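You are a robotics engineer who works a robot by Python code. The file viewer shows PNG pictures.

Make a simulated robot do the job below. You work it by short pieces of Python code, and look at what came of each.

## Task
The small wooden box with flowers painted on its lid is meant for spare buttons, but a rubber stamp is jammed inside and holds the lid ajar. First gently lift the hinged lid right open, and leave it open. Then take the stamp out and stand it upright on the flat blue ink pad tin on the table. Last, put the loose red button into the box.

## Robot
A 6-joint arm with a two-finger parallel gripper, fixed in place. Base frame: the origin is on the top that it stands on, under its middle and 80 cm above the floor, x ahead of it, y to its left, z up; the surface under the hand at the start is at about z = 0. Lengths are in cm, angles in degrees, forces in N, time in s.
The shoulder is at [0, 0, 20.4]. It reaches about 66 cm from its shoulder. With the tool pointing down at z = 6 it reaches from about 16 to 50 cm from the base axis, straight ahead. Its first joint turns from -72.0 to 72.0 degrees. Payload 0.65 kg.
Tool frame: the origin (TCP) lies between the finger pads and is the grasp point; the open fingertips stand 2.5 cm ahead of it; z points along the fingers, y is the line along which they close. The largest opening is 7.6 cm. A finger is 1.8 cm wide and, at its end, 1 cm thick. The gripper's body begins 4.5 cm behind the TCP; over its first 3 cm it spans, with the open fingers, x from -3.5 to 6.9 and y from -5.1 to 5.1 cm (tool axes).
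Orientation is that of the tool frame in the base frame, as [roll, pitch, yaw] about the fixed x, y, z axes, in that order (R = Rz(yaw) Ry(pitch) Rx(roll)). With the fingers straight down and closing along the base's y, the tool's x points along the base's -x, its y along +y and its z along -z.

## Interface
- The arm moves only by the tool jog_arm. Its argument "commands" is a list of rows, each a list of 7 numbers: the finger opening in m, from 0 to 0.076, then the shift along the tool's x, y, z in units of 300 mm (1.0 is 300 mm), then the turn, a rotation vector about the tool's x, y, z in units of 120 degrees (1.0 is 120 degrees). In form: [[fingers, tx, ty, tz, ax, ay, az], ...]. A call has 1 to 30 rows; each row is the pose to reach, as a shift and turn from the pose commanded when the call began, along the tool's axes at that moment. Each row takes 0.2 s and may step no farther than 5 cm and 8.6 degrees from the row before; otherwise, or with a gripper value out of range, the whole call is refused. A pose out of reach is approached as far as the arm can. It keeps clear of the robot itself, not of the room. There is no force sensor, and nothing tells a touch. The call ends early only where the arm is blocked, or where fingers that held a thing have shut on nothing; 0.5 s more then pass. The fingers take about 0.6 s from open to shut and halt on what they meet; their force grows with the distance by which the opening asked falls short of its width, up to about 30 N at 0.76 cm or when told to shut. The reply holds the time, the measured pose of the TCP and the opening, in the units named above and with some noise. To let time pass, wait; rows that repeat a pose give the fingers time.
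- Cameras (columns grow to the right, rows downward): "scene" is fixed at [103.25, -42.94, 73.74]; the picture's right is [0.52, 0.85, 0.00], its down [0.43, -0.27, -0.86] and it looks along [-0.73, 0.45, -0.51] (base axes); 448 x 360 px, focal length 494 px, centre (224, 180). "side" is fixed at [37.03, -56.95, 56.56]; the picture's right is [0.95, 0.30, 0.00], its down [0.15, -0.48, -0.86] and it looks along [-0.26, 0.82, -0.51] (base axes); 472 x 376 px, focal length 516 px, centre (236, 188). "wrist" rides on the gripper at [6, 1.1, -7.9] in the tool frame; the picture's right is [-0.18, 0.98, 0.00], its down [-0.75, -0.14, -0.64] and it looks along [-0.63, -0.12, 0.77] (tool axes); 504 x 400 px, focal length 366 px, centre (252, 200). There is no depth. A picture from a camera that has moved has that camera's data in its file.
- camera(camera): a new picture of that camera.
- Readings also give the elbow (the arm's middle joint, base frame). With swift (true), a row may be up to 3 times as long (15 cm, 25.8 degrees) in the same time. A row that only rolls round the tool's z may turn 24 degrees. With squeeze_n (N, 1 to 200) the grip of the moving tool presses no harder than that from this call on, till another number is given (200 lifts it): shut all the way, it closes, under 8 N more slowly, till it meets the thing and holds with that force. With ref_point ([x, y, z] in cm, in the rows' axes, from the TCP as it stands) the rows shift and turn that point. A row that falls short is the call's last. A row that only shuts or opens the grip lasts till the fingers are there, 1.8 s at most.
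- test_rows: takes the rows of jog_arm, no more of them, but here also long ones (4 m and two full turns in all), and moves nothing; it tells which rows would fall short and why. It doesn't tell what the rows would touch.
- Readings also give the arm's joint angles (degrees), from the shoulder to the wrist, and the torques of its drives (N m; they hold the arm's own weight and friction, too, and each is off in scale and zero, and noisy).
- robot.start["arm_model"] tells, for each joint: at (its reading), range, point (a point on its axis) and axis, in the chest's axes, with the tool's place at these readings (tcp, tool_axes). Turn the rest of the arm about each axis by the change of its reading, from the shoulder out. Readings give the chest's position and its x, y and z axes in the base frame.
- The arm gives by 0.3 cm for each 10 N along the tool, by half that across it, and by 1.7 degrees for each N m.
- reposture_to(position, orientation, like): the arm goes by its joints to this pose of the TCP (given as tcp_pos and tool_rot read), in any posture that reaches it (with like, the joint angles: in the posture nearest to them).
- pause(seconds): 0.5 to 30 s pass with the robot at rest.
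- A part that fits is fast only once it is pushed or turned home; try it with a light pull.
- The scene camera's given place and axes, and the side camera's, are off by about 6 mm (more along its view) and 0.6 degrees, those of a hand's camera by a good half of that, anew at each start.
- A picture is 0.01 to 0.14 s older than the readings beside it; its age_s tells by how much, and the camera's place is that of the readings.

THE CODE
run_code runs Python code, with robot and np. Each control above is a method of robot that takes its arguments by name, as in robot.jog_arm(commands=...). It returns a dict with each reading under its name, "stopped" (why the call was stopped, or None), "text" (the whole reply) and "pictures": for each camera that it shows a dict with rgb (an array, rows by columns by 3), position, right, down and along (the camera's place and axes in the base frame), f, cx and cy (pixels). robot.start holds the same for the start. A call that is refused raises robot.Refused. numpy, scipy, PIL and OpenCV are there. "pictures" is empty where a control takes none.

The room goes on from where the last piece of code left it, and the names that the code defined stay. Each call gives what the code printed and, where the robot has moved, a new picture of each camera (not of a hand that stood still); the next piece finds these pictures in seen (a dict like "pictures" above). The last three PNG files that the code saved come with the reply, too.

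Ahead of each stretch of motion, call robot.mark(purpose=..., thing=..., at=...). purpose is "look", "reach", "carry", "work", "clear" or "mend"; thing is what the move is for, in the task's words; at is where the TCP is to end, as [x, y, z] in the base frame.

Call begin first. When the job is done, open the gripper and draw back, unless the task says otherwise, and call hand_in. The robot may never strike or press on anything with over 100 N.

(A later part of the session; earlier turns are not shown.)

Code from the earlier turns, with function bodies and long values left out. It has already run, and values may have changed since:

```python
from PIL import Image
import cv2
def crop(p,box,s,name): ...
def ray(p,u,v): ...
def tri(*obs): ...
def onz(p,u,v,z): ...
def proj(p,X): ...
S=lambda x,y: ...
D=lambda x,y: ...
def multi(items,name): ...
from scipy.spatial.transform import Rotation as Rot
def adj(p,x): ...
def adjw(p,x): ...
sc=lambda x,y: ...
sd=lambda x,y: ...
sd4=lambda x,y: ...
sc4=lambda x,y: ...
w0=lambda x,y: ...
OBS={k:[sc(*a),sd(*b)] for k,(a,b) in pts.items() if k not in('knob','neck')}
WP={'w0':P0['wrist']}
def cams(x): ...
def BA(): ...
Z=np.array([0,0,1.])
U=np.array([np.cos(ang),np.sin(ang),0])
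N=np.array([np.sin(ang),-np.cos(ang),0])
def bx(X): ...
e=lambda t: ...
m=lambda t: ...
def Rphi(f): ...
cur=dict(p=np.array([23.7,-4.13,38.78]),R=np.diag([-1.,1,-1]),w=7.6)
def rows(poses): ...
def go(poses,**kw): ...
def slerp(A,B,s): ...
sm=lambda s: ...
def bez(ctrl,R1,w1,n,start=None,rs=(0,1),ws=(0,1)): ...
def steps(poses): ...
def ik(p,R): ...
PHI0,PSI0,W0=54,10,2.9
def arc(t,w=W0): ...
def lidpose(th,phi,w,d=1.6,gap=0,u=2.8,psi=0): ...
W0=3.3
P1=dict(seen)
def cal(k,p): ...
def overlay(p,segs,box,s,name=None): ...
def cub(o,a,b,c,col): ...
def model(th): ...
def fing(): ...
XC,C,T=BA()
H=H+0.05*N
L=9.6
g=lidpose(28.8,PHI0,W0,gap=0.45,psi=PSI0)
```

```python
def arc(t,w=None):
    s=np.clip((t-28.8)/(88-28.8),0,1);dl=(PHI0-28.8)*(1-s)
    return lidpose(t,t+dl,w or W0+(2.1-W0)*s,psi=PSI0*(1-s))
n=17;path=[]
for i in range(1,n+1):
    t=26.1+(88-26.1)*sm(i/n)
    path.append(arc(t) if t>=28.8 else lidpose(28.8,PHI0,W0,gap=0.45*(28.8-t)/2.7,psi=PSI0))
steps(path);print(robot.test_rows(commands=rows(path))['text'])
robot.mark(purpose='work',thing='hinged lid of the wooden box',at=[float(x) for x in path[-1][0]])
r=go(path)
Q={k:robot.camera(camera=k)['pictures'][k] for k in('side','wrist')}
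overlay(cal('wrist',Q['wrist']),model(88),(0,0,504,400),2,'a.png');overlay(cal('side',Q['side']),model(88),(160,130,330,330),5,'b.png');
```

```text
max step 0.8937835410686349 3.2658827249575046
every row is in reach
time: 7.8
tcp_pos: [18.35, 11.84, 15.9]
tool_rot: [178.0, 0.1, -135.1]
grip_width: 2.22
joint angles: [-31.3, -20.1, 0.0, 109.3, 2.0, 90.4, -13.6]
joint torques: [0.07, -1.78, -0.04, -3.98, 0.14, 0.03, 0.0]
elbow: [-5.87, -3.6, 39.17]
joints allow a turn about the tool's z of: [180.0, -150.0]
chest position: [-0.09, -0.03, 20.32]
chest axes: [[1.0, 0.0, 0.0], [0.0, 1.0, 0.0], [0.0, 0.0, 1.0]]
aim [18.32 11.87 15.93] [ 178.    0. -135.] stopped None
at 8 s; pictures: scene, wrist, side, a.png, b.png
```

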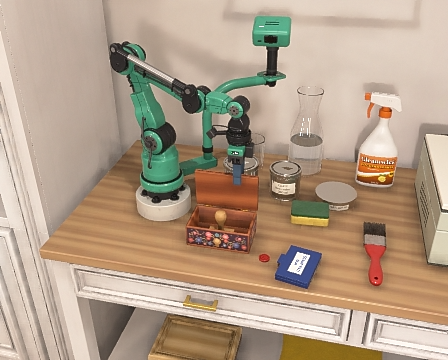

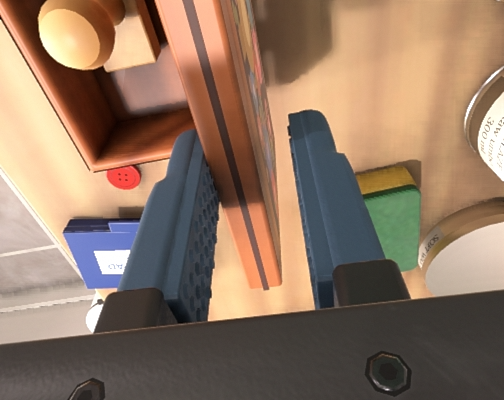

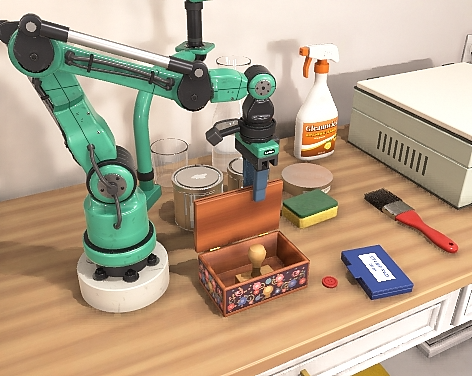

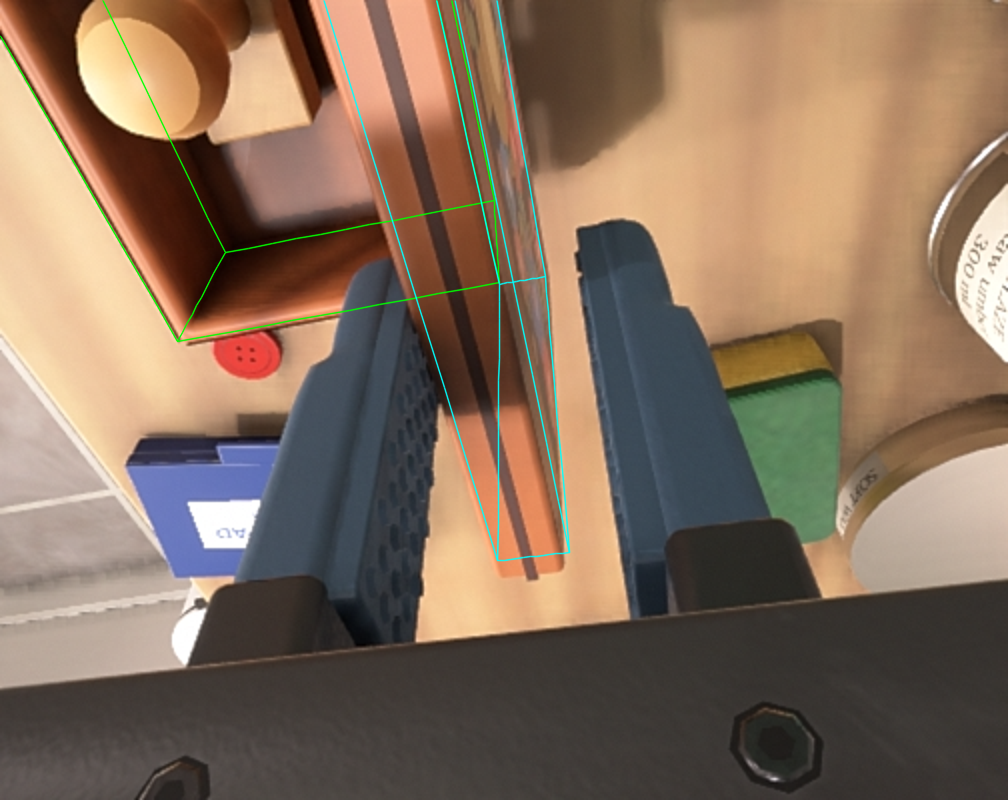

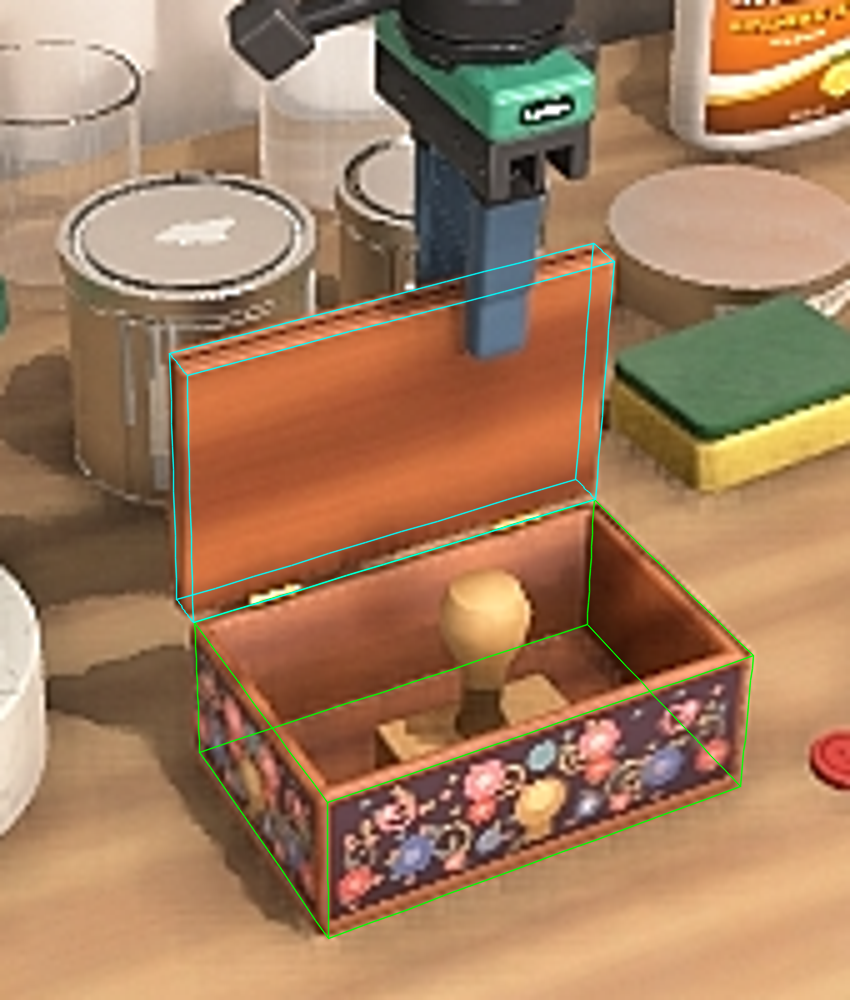

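```python
P2=dict(seen)
def arc2(t):return lidpose(t,t,2.1)
path=[arc2(88+12*sm(i/5)) for i in range(1,6)]
robot.mark(purpose='work',thing='hinged lid of the wooden box',at=[float(x) for x in path[-1][0]])
r=go(path)
Q={k:robot.camera(camera=k)['pictures'][k] for k in('side','wrist')}
overlay(cal('wrist',Q['wrist']),model(100),(0,0,504,400),2,'a.png');overlay(cal('side',Q['side']),model(100),(160,130,330,330),5,'b.png');
```

```text
time: 9.2
tcp_pos: [16.78, 13.28, 15.64]
tool_rot: [-170.2, -0.2, -135.2]
grip_width: 2.22
joint angles: [-46.0, -21.8, 0.0, 110.4, -9.8, 90.3, 1.0]
joint torques: [0.33, -1.87, -0.02, -4.39, 0.02, 0.02, -0.03]
elbow: [-5.17, -5.54, 38.93]
joints allow a turn about the tool's z of: [170.0, -170.0]
chest position: [-0.09, -0.03, 20.32]
chest axes: [[1.0, 0.0, 0.0], [0.0, 1.0, 0.0], [0.0, 0.0, 1.0]]
aim [16.78 13.4  15.56] [-170.    0. -135.] stopped None
at 9 s; pictures: scene, wrist, side, a.png, b.png
```

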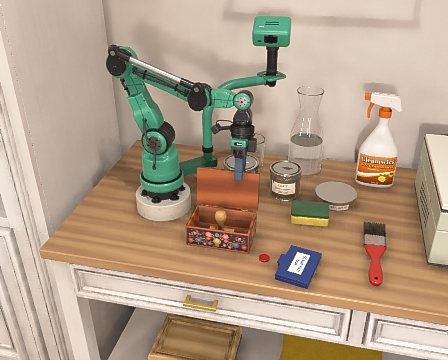

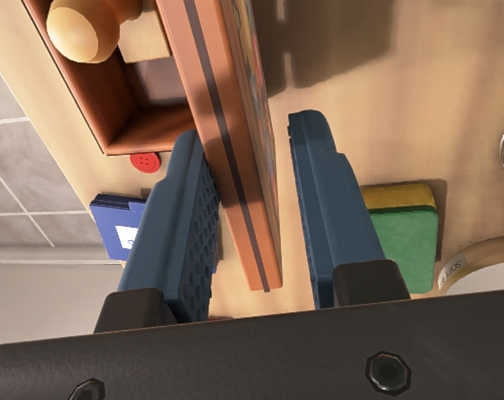

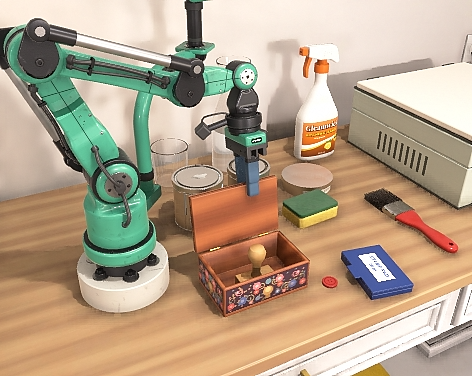

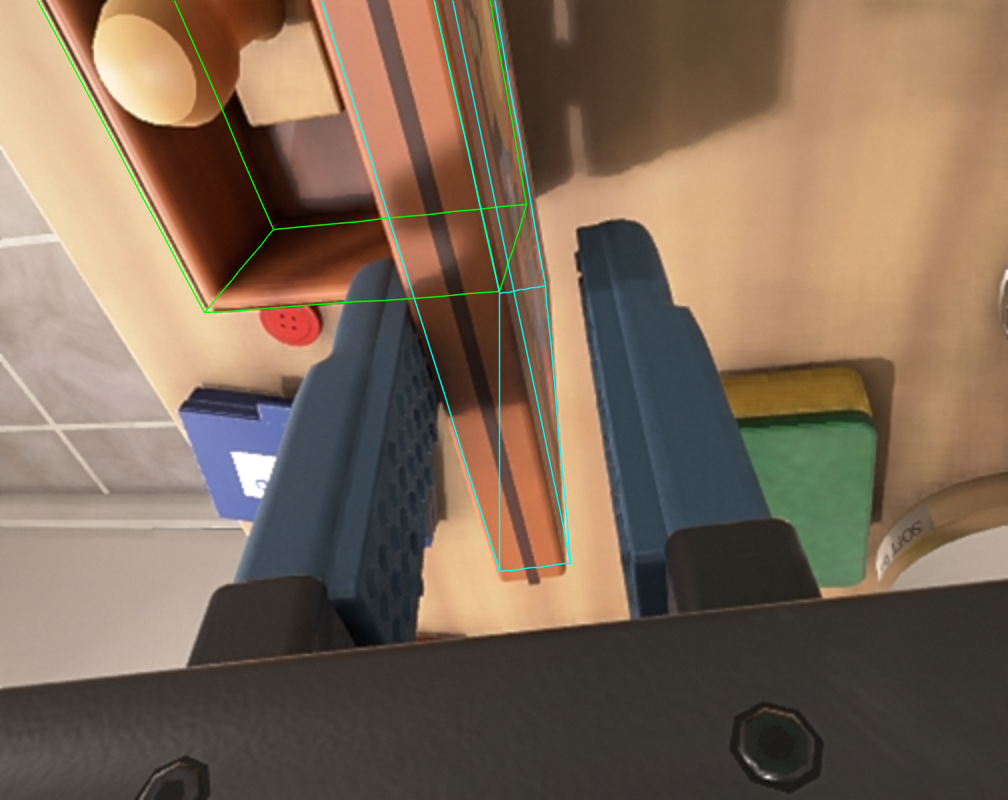

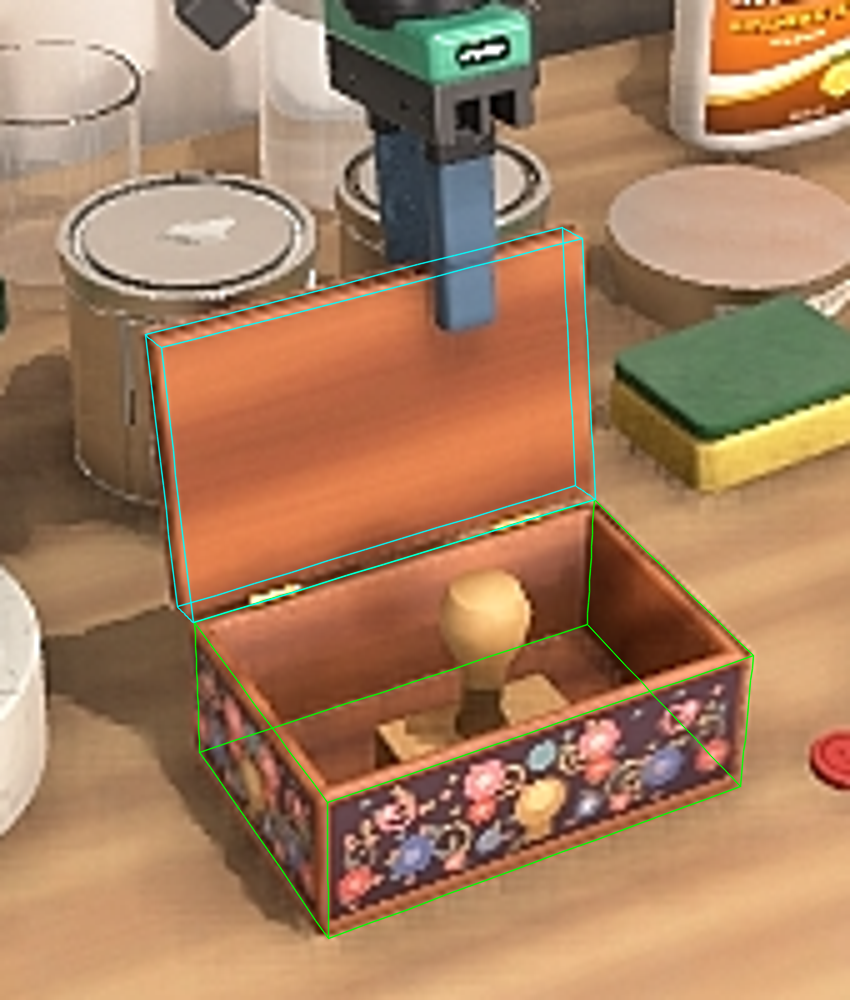

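```python
P3=dict(seen)
def arc2(t):return lidpose(t,100+(t-100)*0.6,2.1,gap=1.6*np.tan(np.radians((t-100)*0.4))*1.0)
def step_lid(a,b,n=4):
    path=[arc2(a+(b-a)*sm(i/n)) for i in range(1,n+1)]
    print(robot.test_rows(commands=rows(path))['text'])
    robot.mark(purpose='work',thing='hinged lid of the wooden box',at=[float(x) for x in path[-1][0]])
    r=go(path)
    Q={k:robot.camera(camera=k)['pictures'][k] for k in('side','wrist')}
    overlay(cal('wrist',Q['wrist']),model(b),(0,0,504,400),2,'a.png');overlay(cal('side',Q['side']),model(b),(160,130,330,330),5,'b.png');
step_lid(100,107)
```

```text
every row is in reach
time: 10.4
tcp_pos: [16.12, 14.14, 15.22]
tool_rot: [-165.6, -0.2, -135.1]
grip_width: 2.22
joint angles: [-52.4, -19.7, 0.0, 113.3, -14.3, 92.0, 7.3]
joint torques: [-0.67, -1.87, -0.05, -3.86, 0.05, 0.07, 0.04]
elbow: [-4.06, -5.22, 39.06]
joints allow a turn about the tool's z of: [160.0, -180.0]
chest position: [-0.09, -0.03, 20.32]
chest axes: [[1.0, 0.0, 0.0], [0.0, 1.0, 0.0], [0.0, 0.0, 1.0]]
aim [16.   14.19 15.21] [-165.8    0.  -135. ] stopped None
at 10 s; pictures: scene, wrist, side, a.png, b.png
```

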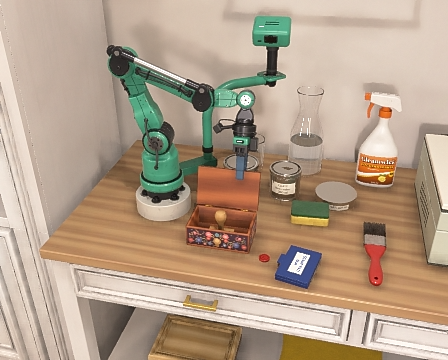

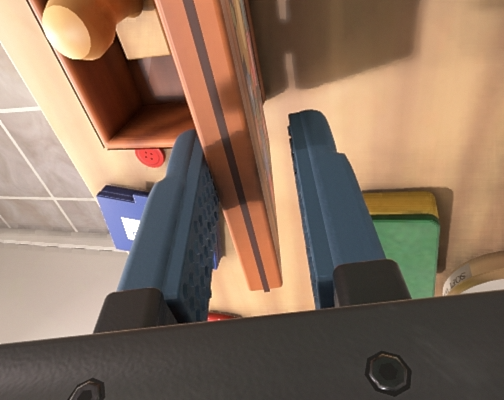

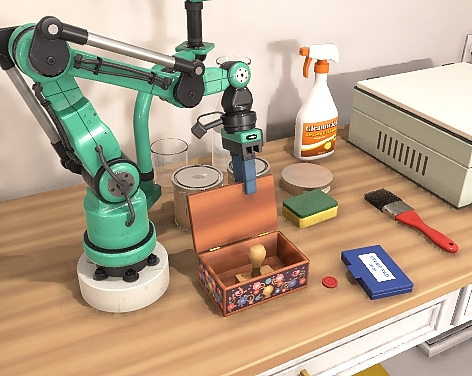

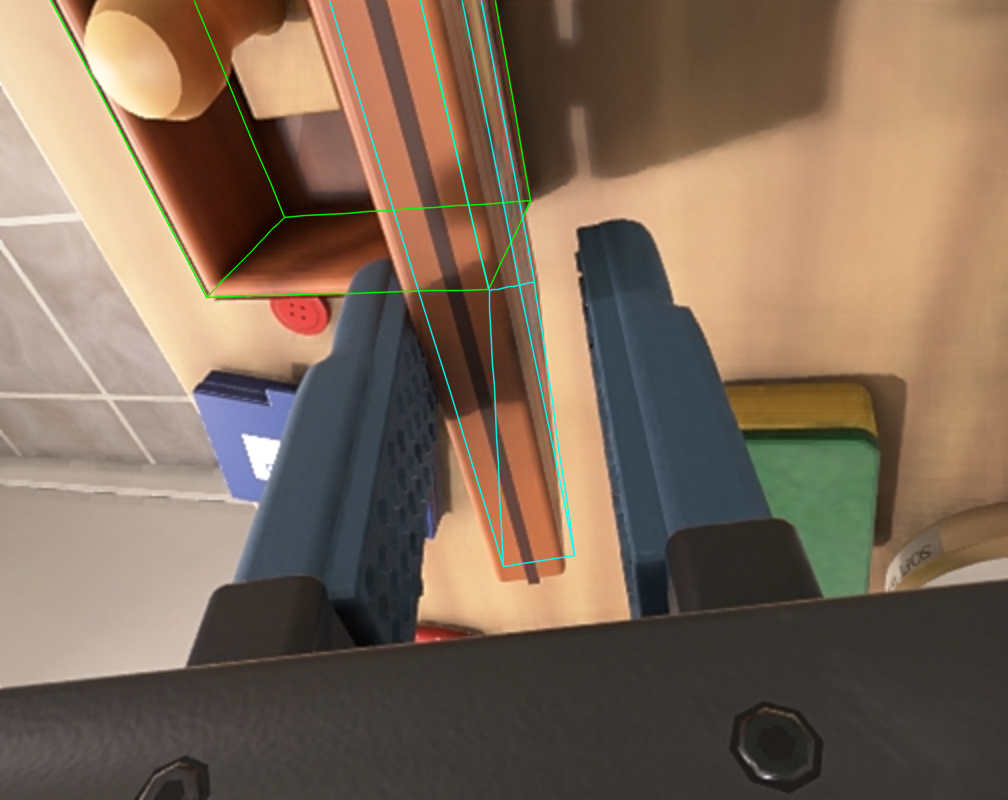

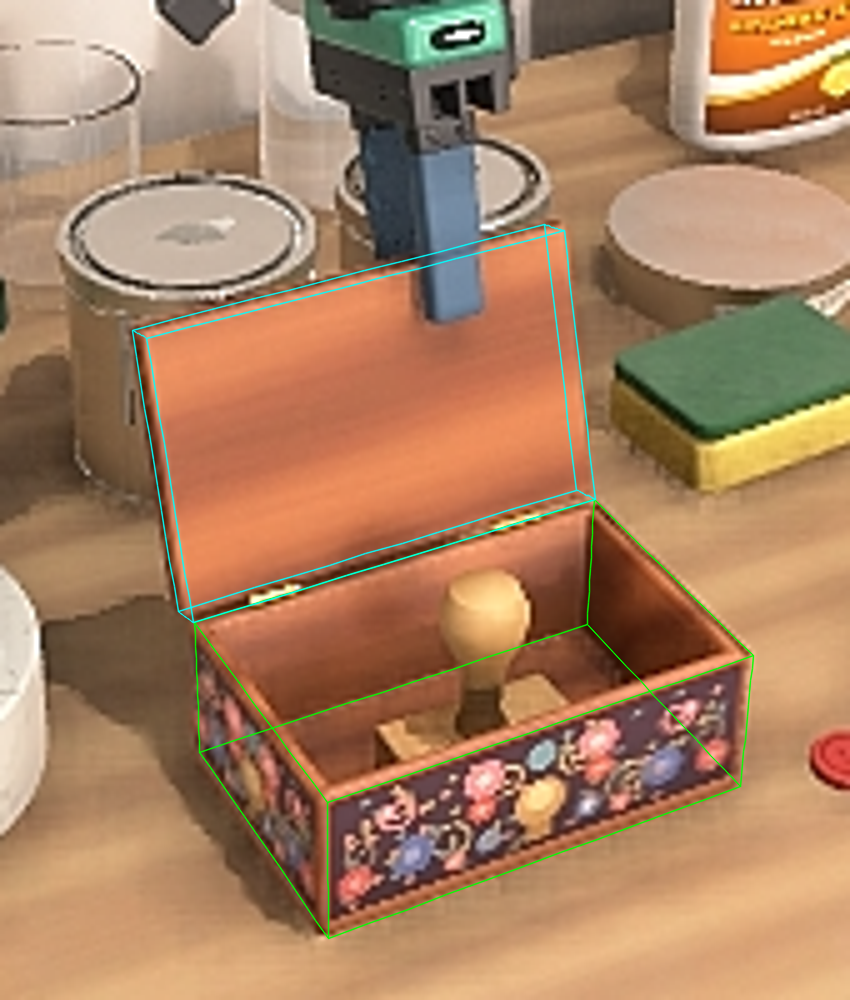

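```python
P4=dict(seen)
def shift(a,b,box):
    x0,y0,x1,y1=box
    f=lambda p:cv2.cvtColor(np.asarray(p['rgb'],np.float32)[y0:y1,x0:x1],cv2.COLOR_RGB2GRAY)
    c,M=cv2.findTransformECC(f(a),f(b),np.eye(2,3,dtype=np.float32),cv2.MOTION_TRANSLATION,(3,100,1e-6),None,3);return M[:,2]
def boxshift():
    s=robot.camera(camera='side')['pictures']['side'];c=robot.camera(camera='scene')['pictures']['scene']
    o=[shift(P2['side'],s,(222,288,262,316)),shift(P2['side'],s,(272,270,310,298)),shift(P2['scene'],c,(186,230,250,252))];print('box shift px',o);return np.abs(o).max()
if boxshift()<0.25:
    step_lid(107,113);boxshift()
```

```text
box shift px [array([-0.  , -0.09], dtype=float32), array([-0.  , -0.07], dtype=float32), array([ 0.01, -0.03], dtype=float32)]
every row is in reach
time: 11.4
tcp_pos: [15.28, 14.79, 14.99]
tool_rot: [-162.3, 0.1, -135.1]
grip_width: 2.22
joint angles: [-57.2, -18.1, 0.0, 115.8, -17.4, 93.6, 11.8]
joint torques: [-0.42, -1.9, -0.03, -3.71, -0.05, 0.05, 0.06]
elbow: [-3.51, -5.42, 39.38]
joints allow a turn about the tool's z of: [160.0, -180.0]
chest position: [-0.09, -0.03, 20.32]
chest axes: [[1.0, 0.0, 0.0], [0.0, 1.0, 0.0], [0.0, 0.0, 1.0]]
aim [15.35 14.84 14.82] [-162.2    0.  -135. ] stopped None
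box shift px [array([-0.55, -3.43], dtype=float32), array([-0.36, -3.39], dtype=float32), array([ 0.23, -2.47], dtype=float32)]
at 11 s; pictures: scene, wrist, side, a.png, b.png
```

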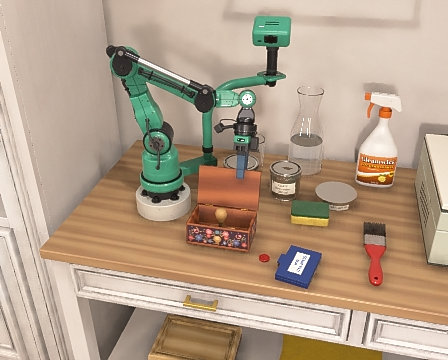

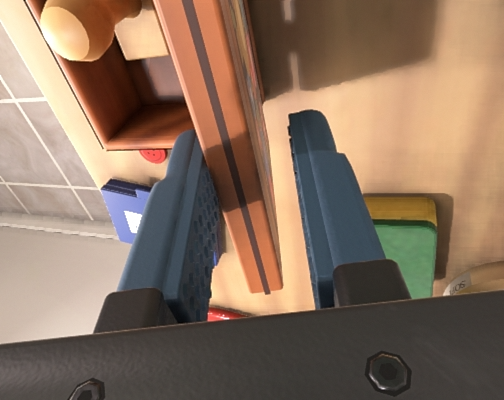

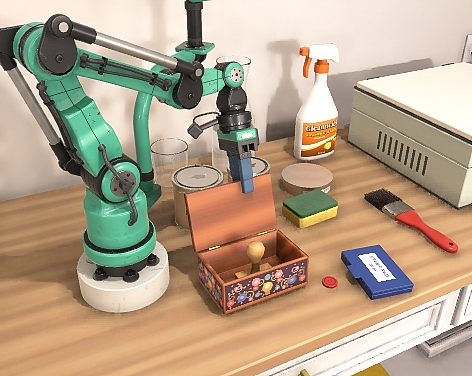

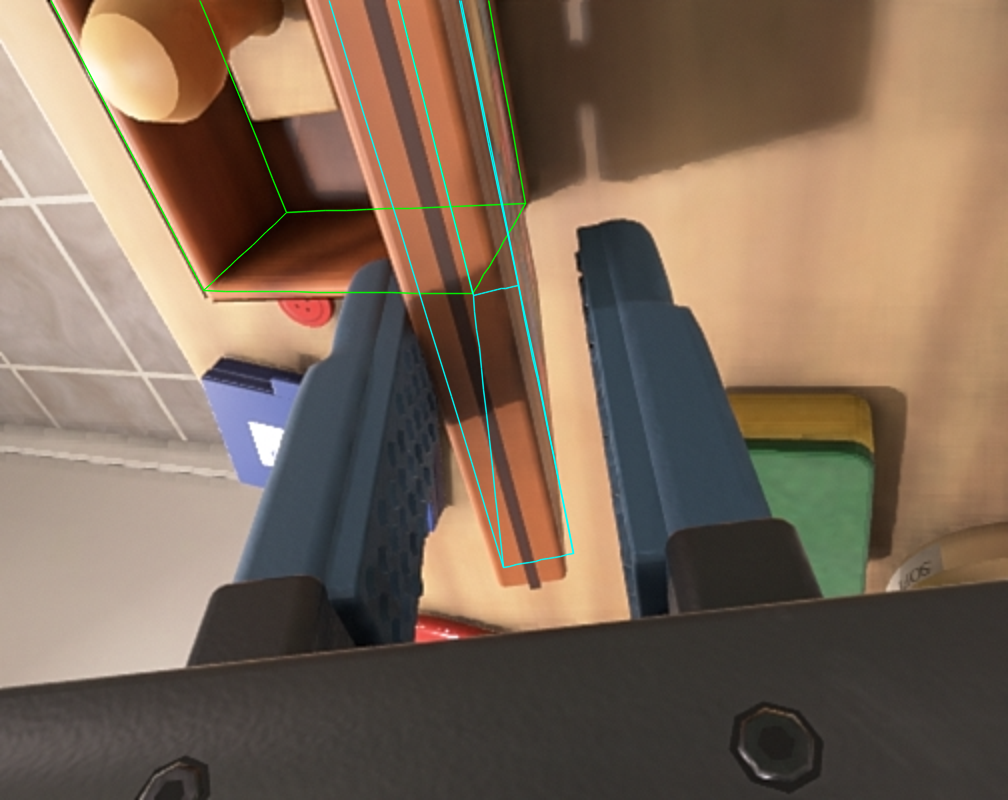

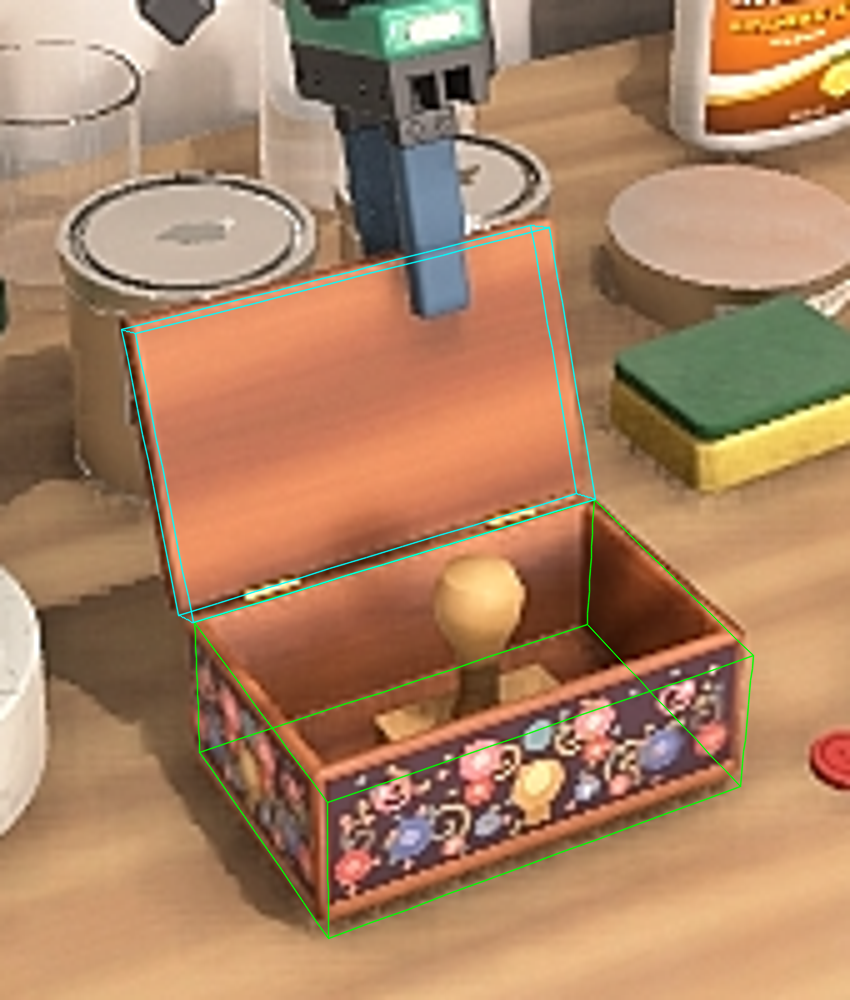

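```python
path=[arc2(113+(104.8-113)*sm(i/5)) for i in range(1,6)]
robot.mark(purpose='mend',thing='hinged lid of the wooden box',at=[float(x) for x in path[-1][0]])
r=go(path);boxshift()
kt,err=tri((cal('wrist',P2['wrist']),69,38.5),(cal('wrist',P3['wrist']),72.5,35),(cal('wrist',P4['wrist']),66.5,32.5),(C['side'],160+485/5,130+588/5))
print(kt,err,bx(kt))
multi([(P3['side'],(225,230,290,295),10),(P3['scene'],(198,200,243,240),12)],'a.png')
```

```text
time: 12.8
tcp_pos: [16.26, 13.86, 15.34]
tool_rot: [-167.1, 0.0, -135.0]
grip_width: 2.21
joint angles: [-50.4, -20.8, 0.0, 112.2, -12.8, 91.2, 5.4]
joint torques: [-0.11, -1.71, -0.09, -3.95, -0.05, 0.1, 0.0]
elbow: [-4.41, -5.53, 39.02]
joints allow a turn about the tool's z of: [160.0, -170.0]
chest position: [-0.09, -0.03, 20.32]
chest axes: [[1.0, 0.0, 0.0], [0.0, 1.0, 0.0], [0.0, 0.0, 1.0]]
aim [16.24 13.95 15.34] [-167.12    0.   -135.  ] stopped None
box shift px [array([ 0.23, -0.25], dtype=float32), array([-0.04, -0.4 ], dtype=float32), array([ 0.31, -0.14], dtype=float32)]
[20.82  5.28  8.08] [0.08, 0.07, 0.03, 0.02] [-0.09  5.74  2.68]
at 13 s; pictures: scene, wrist, side, a.png
```

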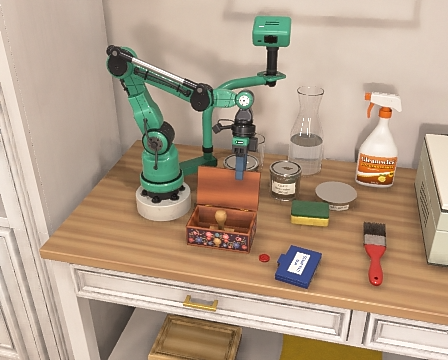

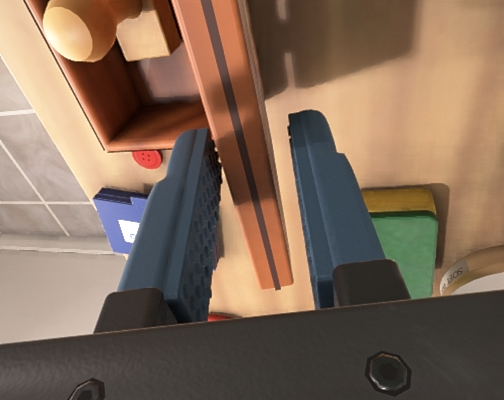

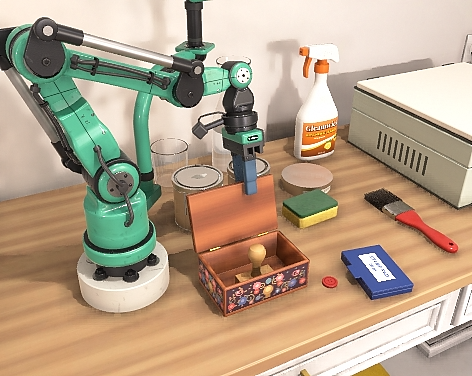

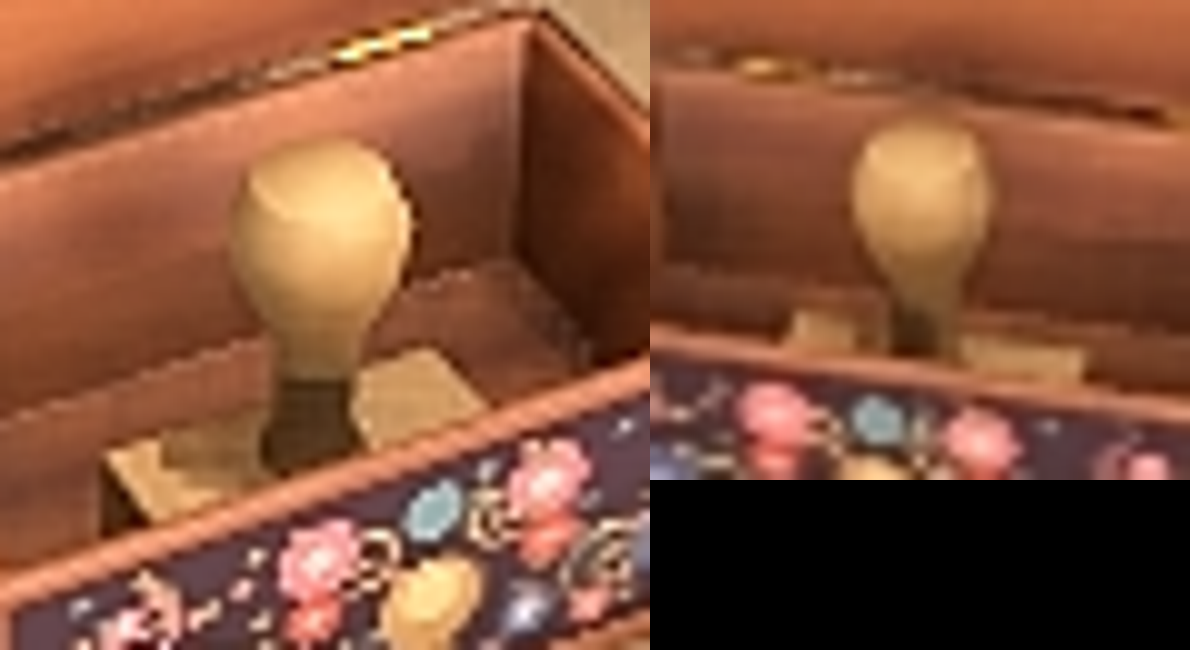

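```python
RD=Rphi(90)
pre=np.array([kt[0],kt[1],12.0])
path=bez([cur['p']+5.5*e(105),cur['p']+4.5*e(105)+1.0*N,pre+10*Z,pre+5*Z,pre],RD,3.9,11,rs=(0.2,0.9),ws=(0.3,0.7));steps(path)
for p,R,w in path:print(bx(p+R@[0,w/2+1,2.5]),bx(p+R@[0,w/2,2.5]),bx(p+R@[0,-w/2,2.5]),round(w,2))
print('lid top',bx(H+L*e(106.5)),bx(H+L*e(106.5)+1.3*m(106.5)))
print(robot.test_rows(commands=rows(path+[(pre-4*Z,RD,3.9)]))['text'])
```

```text
max step 2.568227394895114 2.4607062359128475
[ 2.8  -5.18  7.47] [ 2.8  -4.2   7.69] [ 2.8  -2.15  8.16] 2.1
[ 2.79 -5.42  8.66] [ 2.79 -4.45  8.88] [ 2.79 -2.4   9.35] 2.1
[ 2.64 -5.2  10.41] [ 2.64 -4.22 10.63] [ 2.64 -2.17 11.09] 2.1
[ 2.11 -3.48 11.48] [ 2.11 -2.5  11.67] [ 2.11 -0.32 12.1 ] 2.22
[ 1.44 -1.43 11.57] [ 1.44 -0.44 11.72] [ 1.44  2.23 12.15] 2.7
[ 0.76  0.53 10.91] [ 0.76  1.52 11.02] [ 0.76  4.8  11.4 ] 3.3
[0.23 1.98 9.4 ] [0.23 2.98 9.47] [0.23 6.75 9.74] 3.78
[-0.02  2.64  7.45] [-0.02  3.64  7.48] [-0.02  7.54  7.62] 3.9
[-0.08  2.79  5.73] [-0.08  3.79  5.74] [-0.08  7.69  5.77] 3.9
[-0.09  2.79  4.54] [-0.09  3.79  4.54] [-0.09  7.69  4.54] 3.9
[-0.09  2.79  4.1 ] [-0.09  3.79  4.1 ] [-0.09  7.69  4.1 ] 3.9
lid top [ 0.   -2.73  9.2 ] [ 0.   -3.97  8.84]
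every row is in reach
at 13 s; pictures: scene, wrist, side
```

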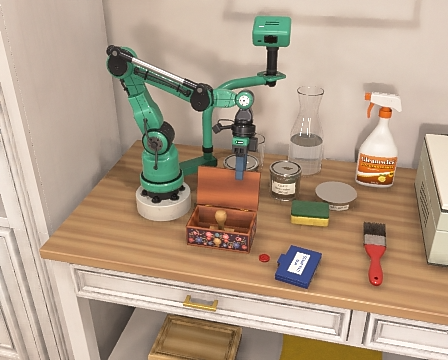

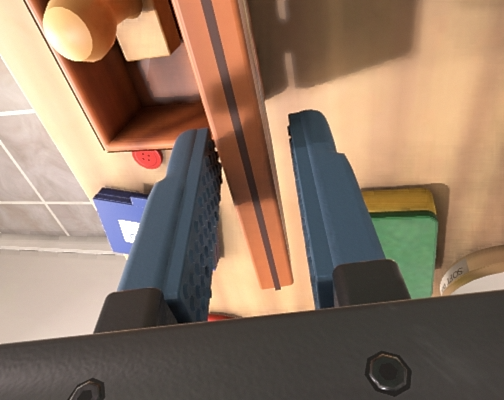

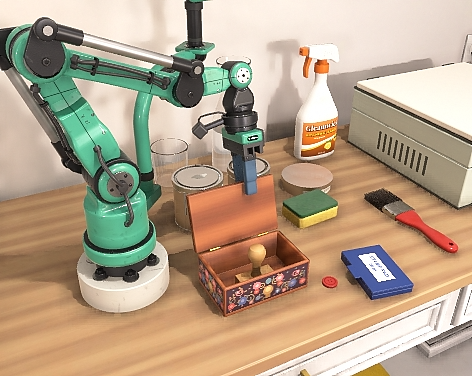

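```python
path=bez([cur['p']+5.5*e(105),cur['p']+4.5*e(105)+1.0*N,pre+10*Z,pre+5*Z,pre],RD,3.9,13,rs=(0.2,0.9),ws=(0.3,0.65))
robot.mark(purpose='reach',thing='rubber stamp',at=[float(kt[0]),float(kt[1]),8.0])
r=go(path);boxshift()
Q={k:robot.camera(camera=k)['pictures'][k] for k in('side','wrist')}
def circ(c,r,col=(255,0,255)):
    q=[c+r*(np.cos(a)*U+np.sin(a)*N) for a in np.linspace(0,2*np.pi,25)];return [(a,b,col) for a,b in zip(q,q[1:])]
overlay(cal('wrist',Q['wrist']),model(106.5)+circ(kt,1.05)+circ(kt-1.3*Z,1.42)+fing(),(0,0,504,400),2,'a.png');overlay(cal('side',Q['side']),model(106.5),(160,130,330,330),5,'b.png');
```

```text
time: 15.9
tcp_pos: [20.81, 5.15, 11.96]
tool_rot: [-179.9, 0.2, -134.9]
grip_width: 3.92
joint angles: [-14.0, -14.9, 0.0, 124.1, 0.0, 89.7, -30.9]
joint torques: [-0.57, -1.99, -0.05, -3.67, 0.02, 0.04, 0.06]
elbow: [-4.9, -1.35, 39.78]
joints allow a turn about the tool's z of: [200.0, -140.0]
chest position: [-0.09, -0.03, 20.32]
chest axes: [[1.0, 0.0, 0.0], [0.0, 1.0, 0.0], [0.0, 0.0, 1.0]]
aim [20.82  5.28 12.  ] [-180.    0. -135.] stopped None
box shift px [array([ 0.23, -0.26], dtype=float32), array([-0.04, -0.41], dtype=float32), array([ 0.34, -0.16], dtype=float32)]
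at 16 s; pictures: scene, wrist, side, a.png, b.png
```

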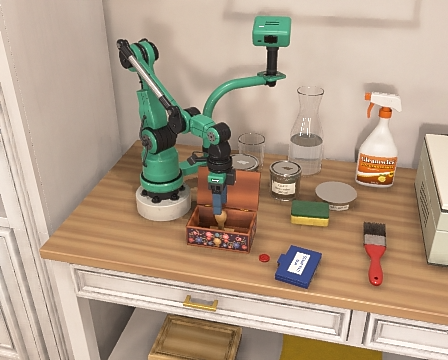

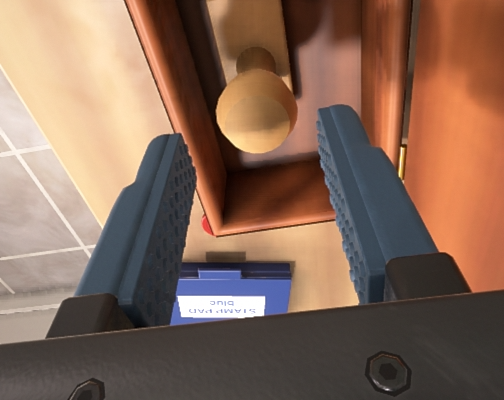

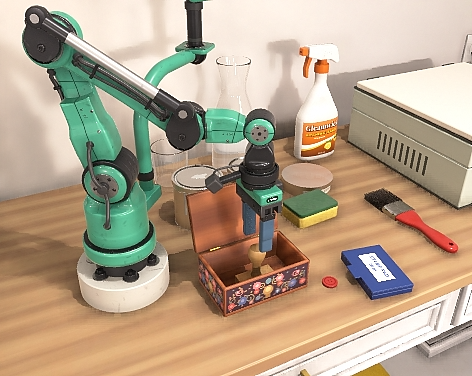

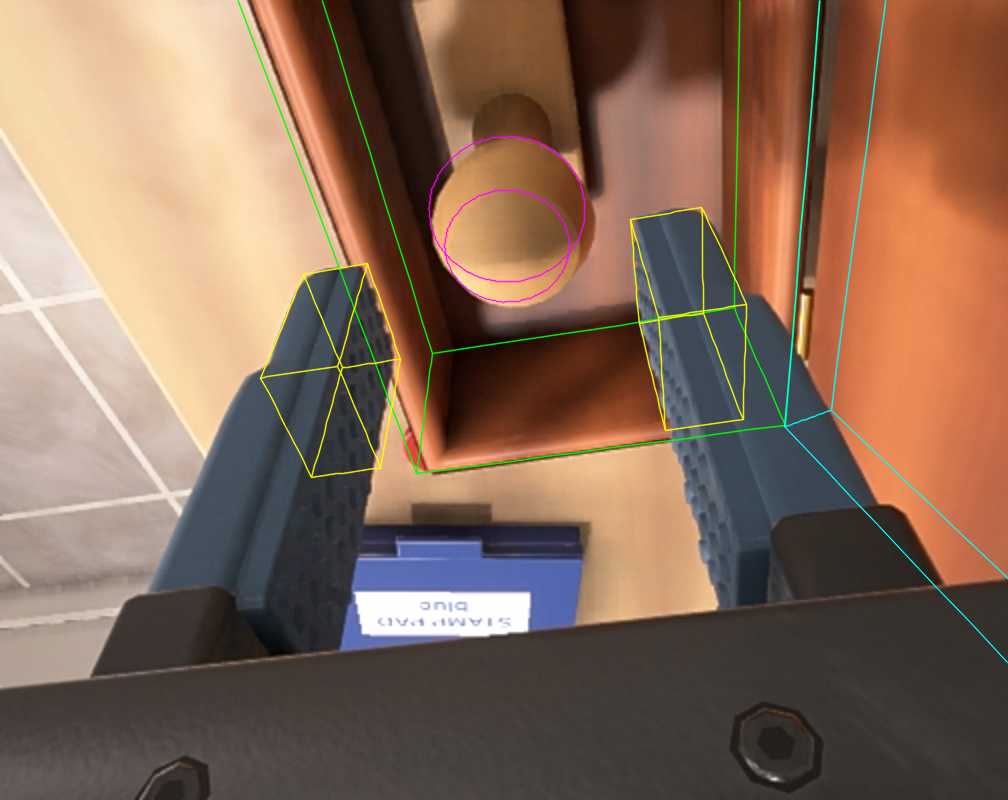

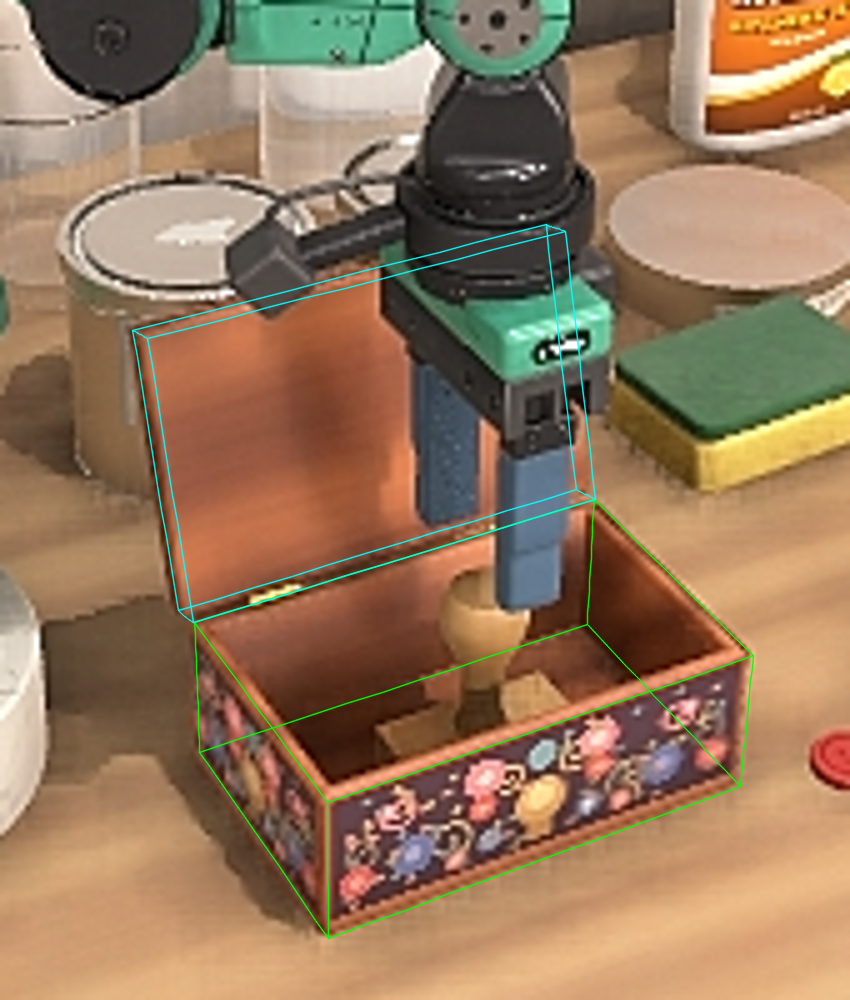

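```python
P5=dict(seen)
GS=np.array([kt[0],kt[1],8.0])-0.05*N+0.08*U
path=bez([GS],RD,3.9,4)+[(GS,RD,0.0)]
r=go(path,squeeze_n=14)
```

```text
time: 18.1
tcp_pos: [20.85, 5.39, 8.02]
tool_rot: [-179.8, 0.2, -134.9]
grip_width: 2.78
joint angles: [-14.4, -2.9, 0.0, 141.6, 0.0, 89.7, -30.6]
joint torques: [-0.22, -3.15, -0.09, -3.19, -0.01, 0.04, 0.03]
elbow: [-0.78, -0.03, 40.43]
joints allow a turn about the tool's z of: [200.0, -140.0]
chest position: [-0.09, -0.03, 20.32]
chest axes: [[1.0, 0.0, 0.0], [0.0, 1.0, 0.0], [0.0, 0.0, 1.0]]
aim [20.85  5.37  8.  ] [-180.    0. -135.] stopped None
at 18 s; pictures: scene, wrist, side
```

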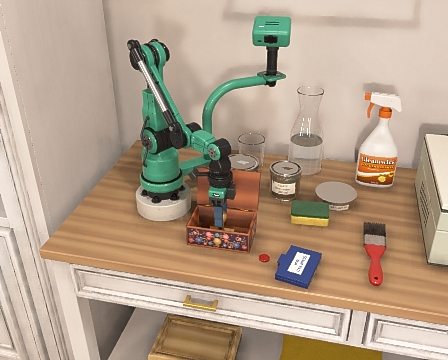

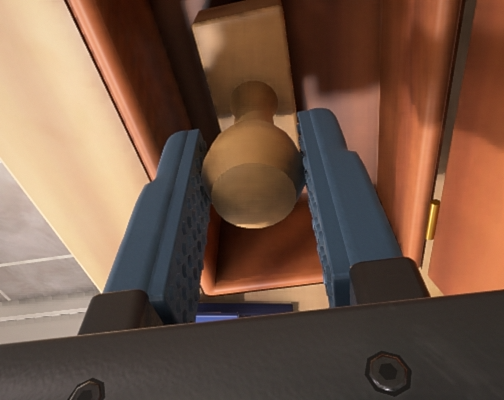

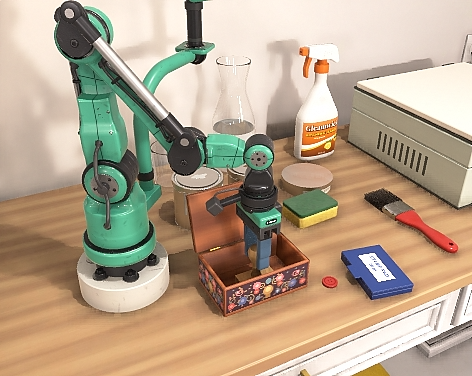

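```python
P6=dict(seen)
pc=np.mean([T[k] for k in('pA','pB','pC','pD')],0);print(pc)
RP=Rot.from_euler('z',-11,degrees=True).as_matrix()@RD
ab=np.array([pc[0],pc[1],10.6])
path=bez([GS+10*Z,GS+11*Z,ab+8.5*Z,ab+6*Z,ab],RP,0,15,rs=(0.35,0.9));steps(path)
for p,R,w in path:print(bx(p+R@[-3,1.5,7.6]),bx(p+R@[-3,-1.5,7.6]))
robot.mark(purpose='carry',thing='rubber stamp',at=[float(pc[0]),float(pc[1]),8.9])
r=go(path);boxshift()
Q={k:robot.camera(camera=k)['pictures'][k] for k in('side','scene')}
multi([(Q['side'],(335,205,420,305),7),(Q['scene'],(268,215,328,295),9)],'a.png')
```

```text
[39.01 14.67  1.5 ]
max step 3.1503673855554055 1.9883685338230774
[ 2.99  4.19 -4.6 ] [ 2.99  7.19 -4.6 ]
[ 3.    4.19 -3.47] [ 3.    7.19 -3.47]
[ 3.07  4.22 -1.72] [ 3.07  7.22 -1.72]
[3.44 4.34 0.5 ] [3.44 7.34 0.5 ]
[4.74 4.76 2.72] [4.74 7.76 2.72]
[7.17 5.55 4.14] [7.15 8.55 4.14]
[10.07  6.54  4.76] [10.01  9.54  4.76]
[13.11  7.59  4.89] [12.96 10.59  4.89]
[16.08  8.64  4.62] [15.84 11.63  4.62]
[18.83  9.62  3.93] [18.48 12.6   3.93]
[21.07 10.44  2.68] [20.62 13.4   2.68]
[22.3  10.91  0.85] [21.78 13.86  0.85]
[22.61 11.05 -0.87] [22.04 14.   -0.87]
[22.64 11.07 -2.  ] [22.07 14.01 -2.  ]
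[22.64 11.07 -2.4 ] [22.07 14.01 -2.4 ]
time: 21.5
tcp_pos: [39.06, 14.68, 10.52]
tool_rot: [-180.0, 0.1, -145.8]
grip_width: 2.78
joint angles: [-20.6, 42.0, 0.0, 114.0, 0.0, 90.0, -13.6]
joint torques: [0.4, -7.96, -0.05, -4.45, 0.02, 0.09, -0.02]
elbow: [12.44, 4.62, 35.21]
joints allow a turn about the tool's z of: [180.0, -150.0]
chest position: [-0.09, -0.03, 20.32]
chest axes: [[1.0, 0.0, 0.0], [0.0, 1.0, 0.0], [0.0, 0.0, 1.0]]
aim [39.01 14.67 10.6 ] [ 180.    0. -146.] stopped None
box shift px [array([ 0.25, -0.24], dtype=float32), array([-0.05, -0.4 ], dtype=float32), array([ 0.32, -0.07], dtype=float32)]
at 22 s; pictures: scene, wrist, side, a.png
```

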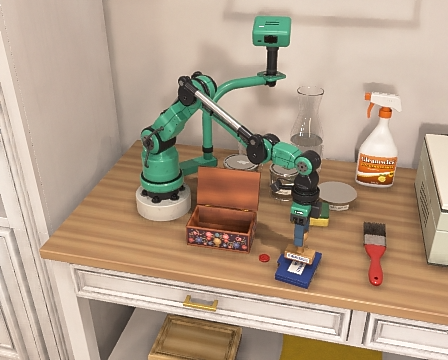

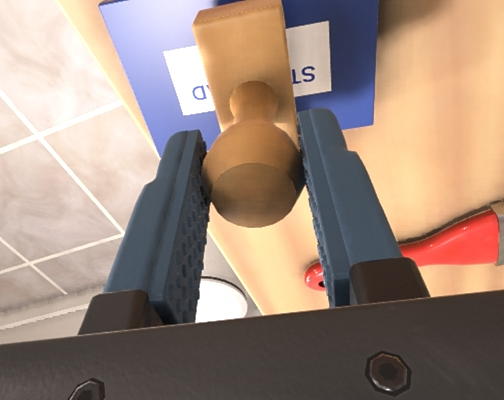

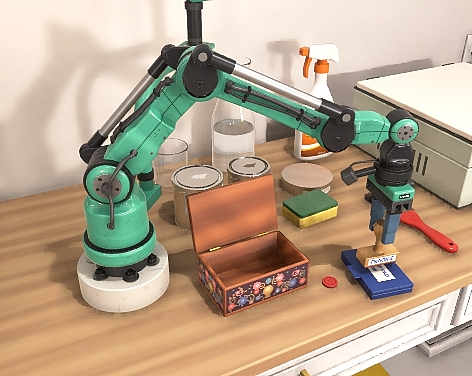

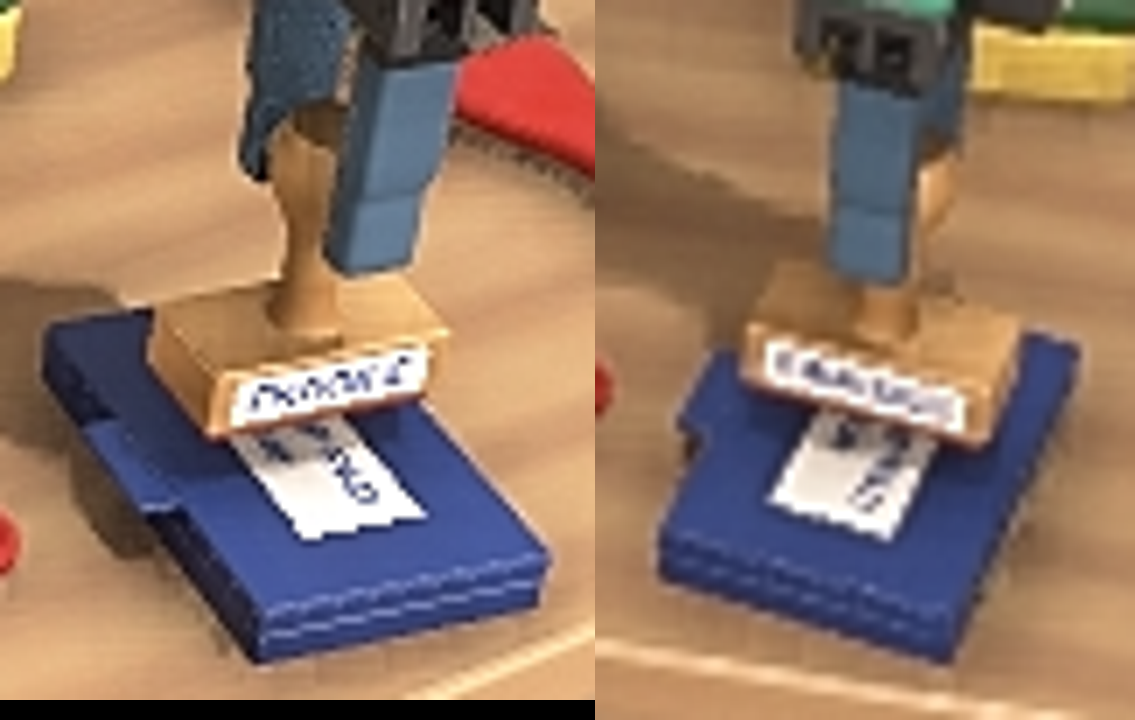

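```python
P7=dict(seen)
a=lambda x,y:(C['side'],335+x/7,205+y/7); b=lambda x,y:(C['scene'],268+(x-595)/9,215+y/9)
for nm,p,q in[('topL',(219,375),(749,326)),('topR',(450,333),(995,375)),('botL',(214,442),(750,394)),('botR',(434,397),(980,450))]:print(nm,tri(a(*p),b(*q)))
print('pad',tri((cal('wrist',P7['wrist']),373,124),(C['side'],*sd4(958,499)[1:]),(C['scene'],*sc(1063,514)[1:])),tri((cal('wrist',P7['wrist']),99,6),(C['side'],*sd4(928,688)[1:]),(C['scene'],*sc(736,655)[1:])))
print('floor corner',tri((C['side'],225+515/10,230+258/10),(cal('wrist',P5['wrist']),361,147)))
o,d=ray(C['side'],225+515/10,230+258/10);print([bx(onz(C['side'],225+515/10,230+258/10,z)) for z in(0.4,0.6,0.8)],bx(onz(C['side'],225+524/10,230+22/10,5.4)))
```

```text
topL (array([37.23, 11.87,  4.92]), [0.05, 0.05])
topR (array([42.15, 15.37,  5.01]), [0.18, 0.18])
botL (array([37.38, 11.94,  2.9 ]), [0.08, 0.08])
botR (array([42.14, 15.19,  3.01]), [0.01, 0.01])
pad (array([39.09, 21.22,  1.53]), [0.09, 0.01, 0.07]) (array([39.01,  8.07,  1.61]), [0.13, 0.12, 0.06])
floor corner (array([22.02, 14.03,  0.18]), [0.12, 0.12])
[array([ 6.94,  0.56, -5.  ]), array([ 6.8 ,  0.78, -4.8 ]), array([ 6.65,  1.  , -4.6 ])] [ 6.93  0.46 -0.  ]
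at 22 s; pictures: none, as the robot has not moved
```

```python
PS=np.array([pc[0],pc[1],9.05])
r=go(bez([PS],RP,0,4))
Q={k:robot.camera(camera=k)['pictures'][k] for k in('side','scene')}
multi([(Q['side'],(335,205,420,305),7),(Q['scene'],(268,215,328,295),9)],'a.png')
```

```text
time: 22.5
tcp_pos: [38.93, 14.6, 9.23]
tool_rot: [-179.9, 0.1, -145.8]
grip_width: 2.78
joint angles: [-20.6, 43.7, 0.0, 116.9, -0.1, 89.9, -13.6]
joint torques: [-0.46, -8.17, -0.02, -2.63, -0.03, 0.1, 0.06]
elbow: [12.61, 4.94, 35.12]
joints allow a turn about the tool's z of: [180.0, -150.0]
chest position: [-0.09, -0.03, 20.32]
chest axes: [[1.0, 0.0, 0.0001], [0.0, 1.0, 0.0], [-0.0001, 0.0, 1.0]]
aim [39.01 14.67  9.05] [ 180.    0. -146.] stopped None
at 23 s; pictures: scene, wrist, side, a.png
```

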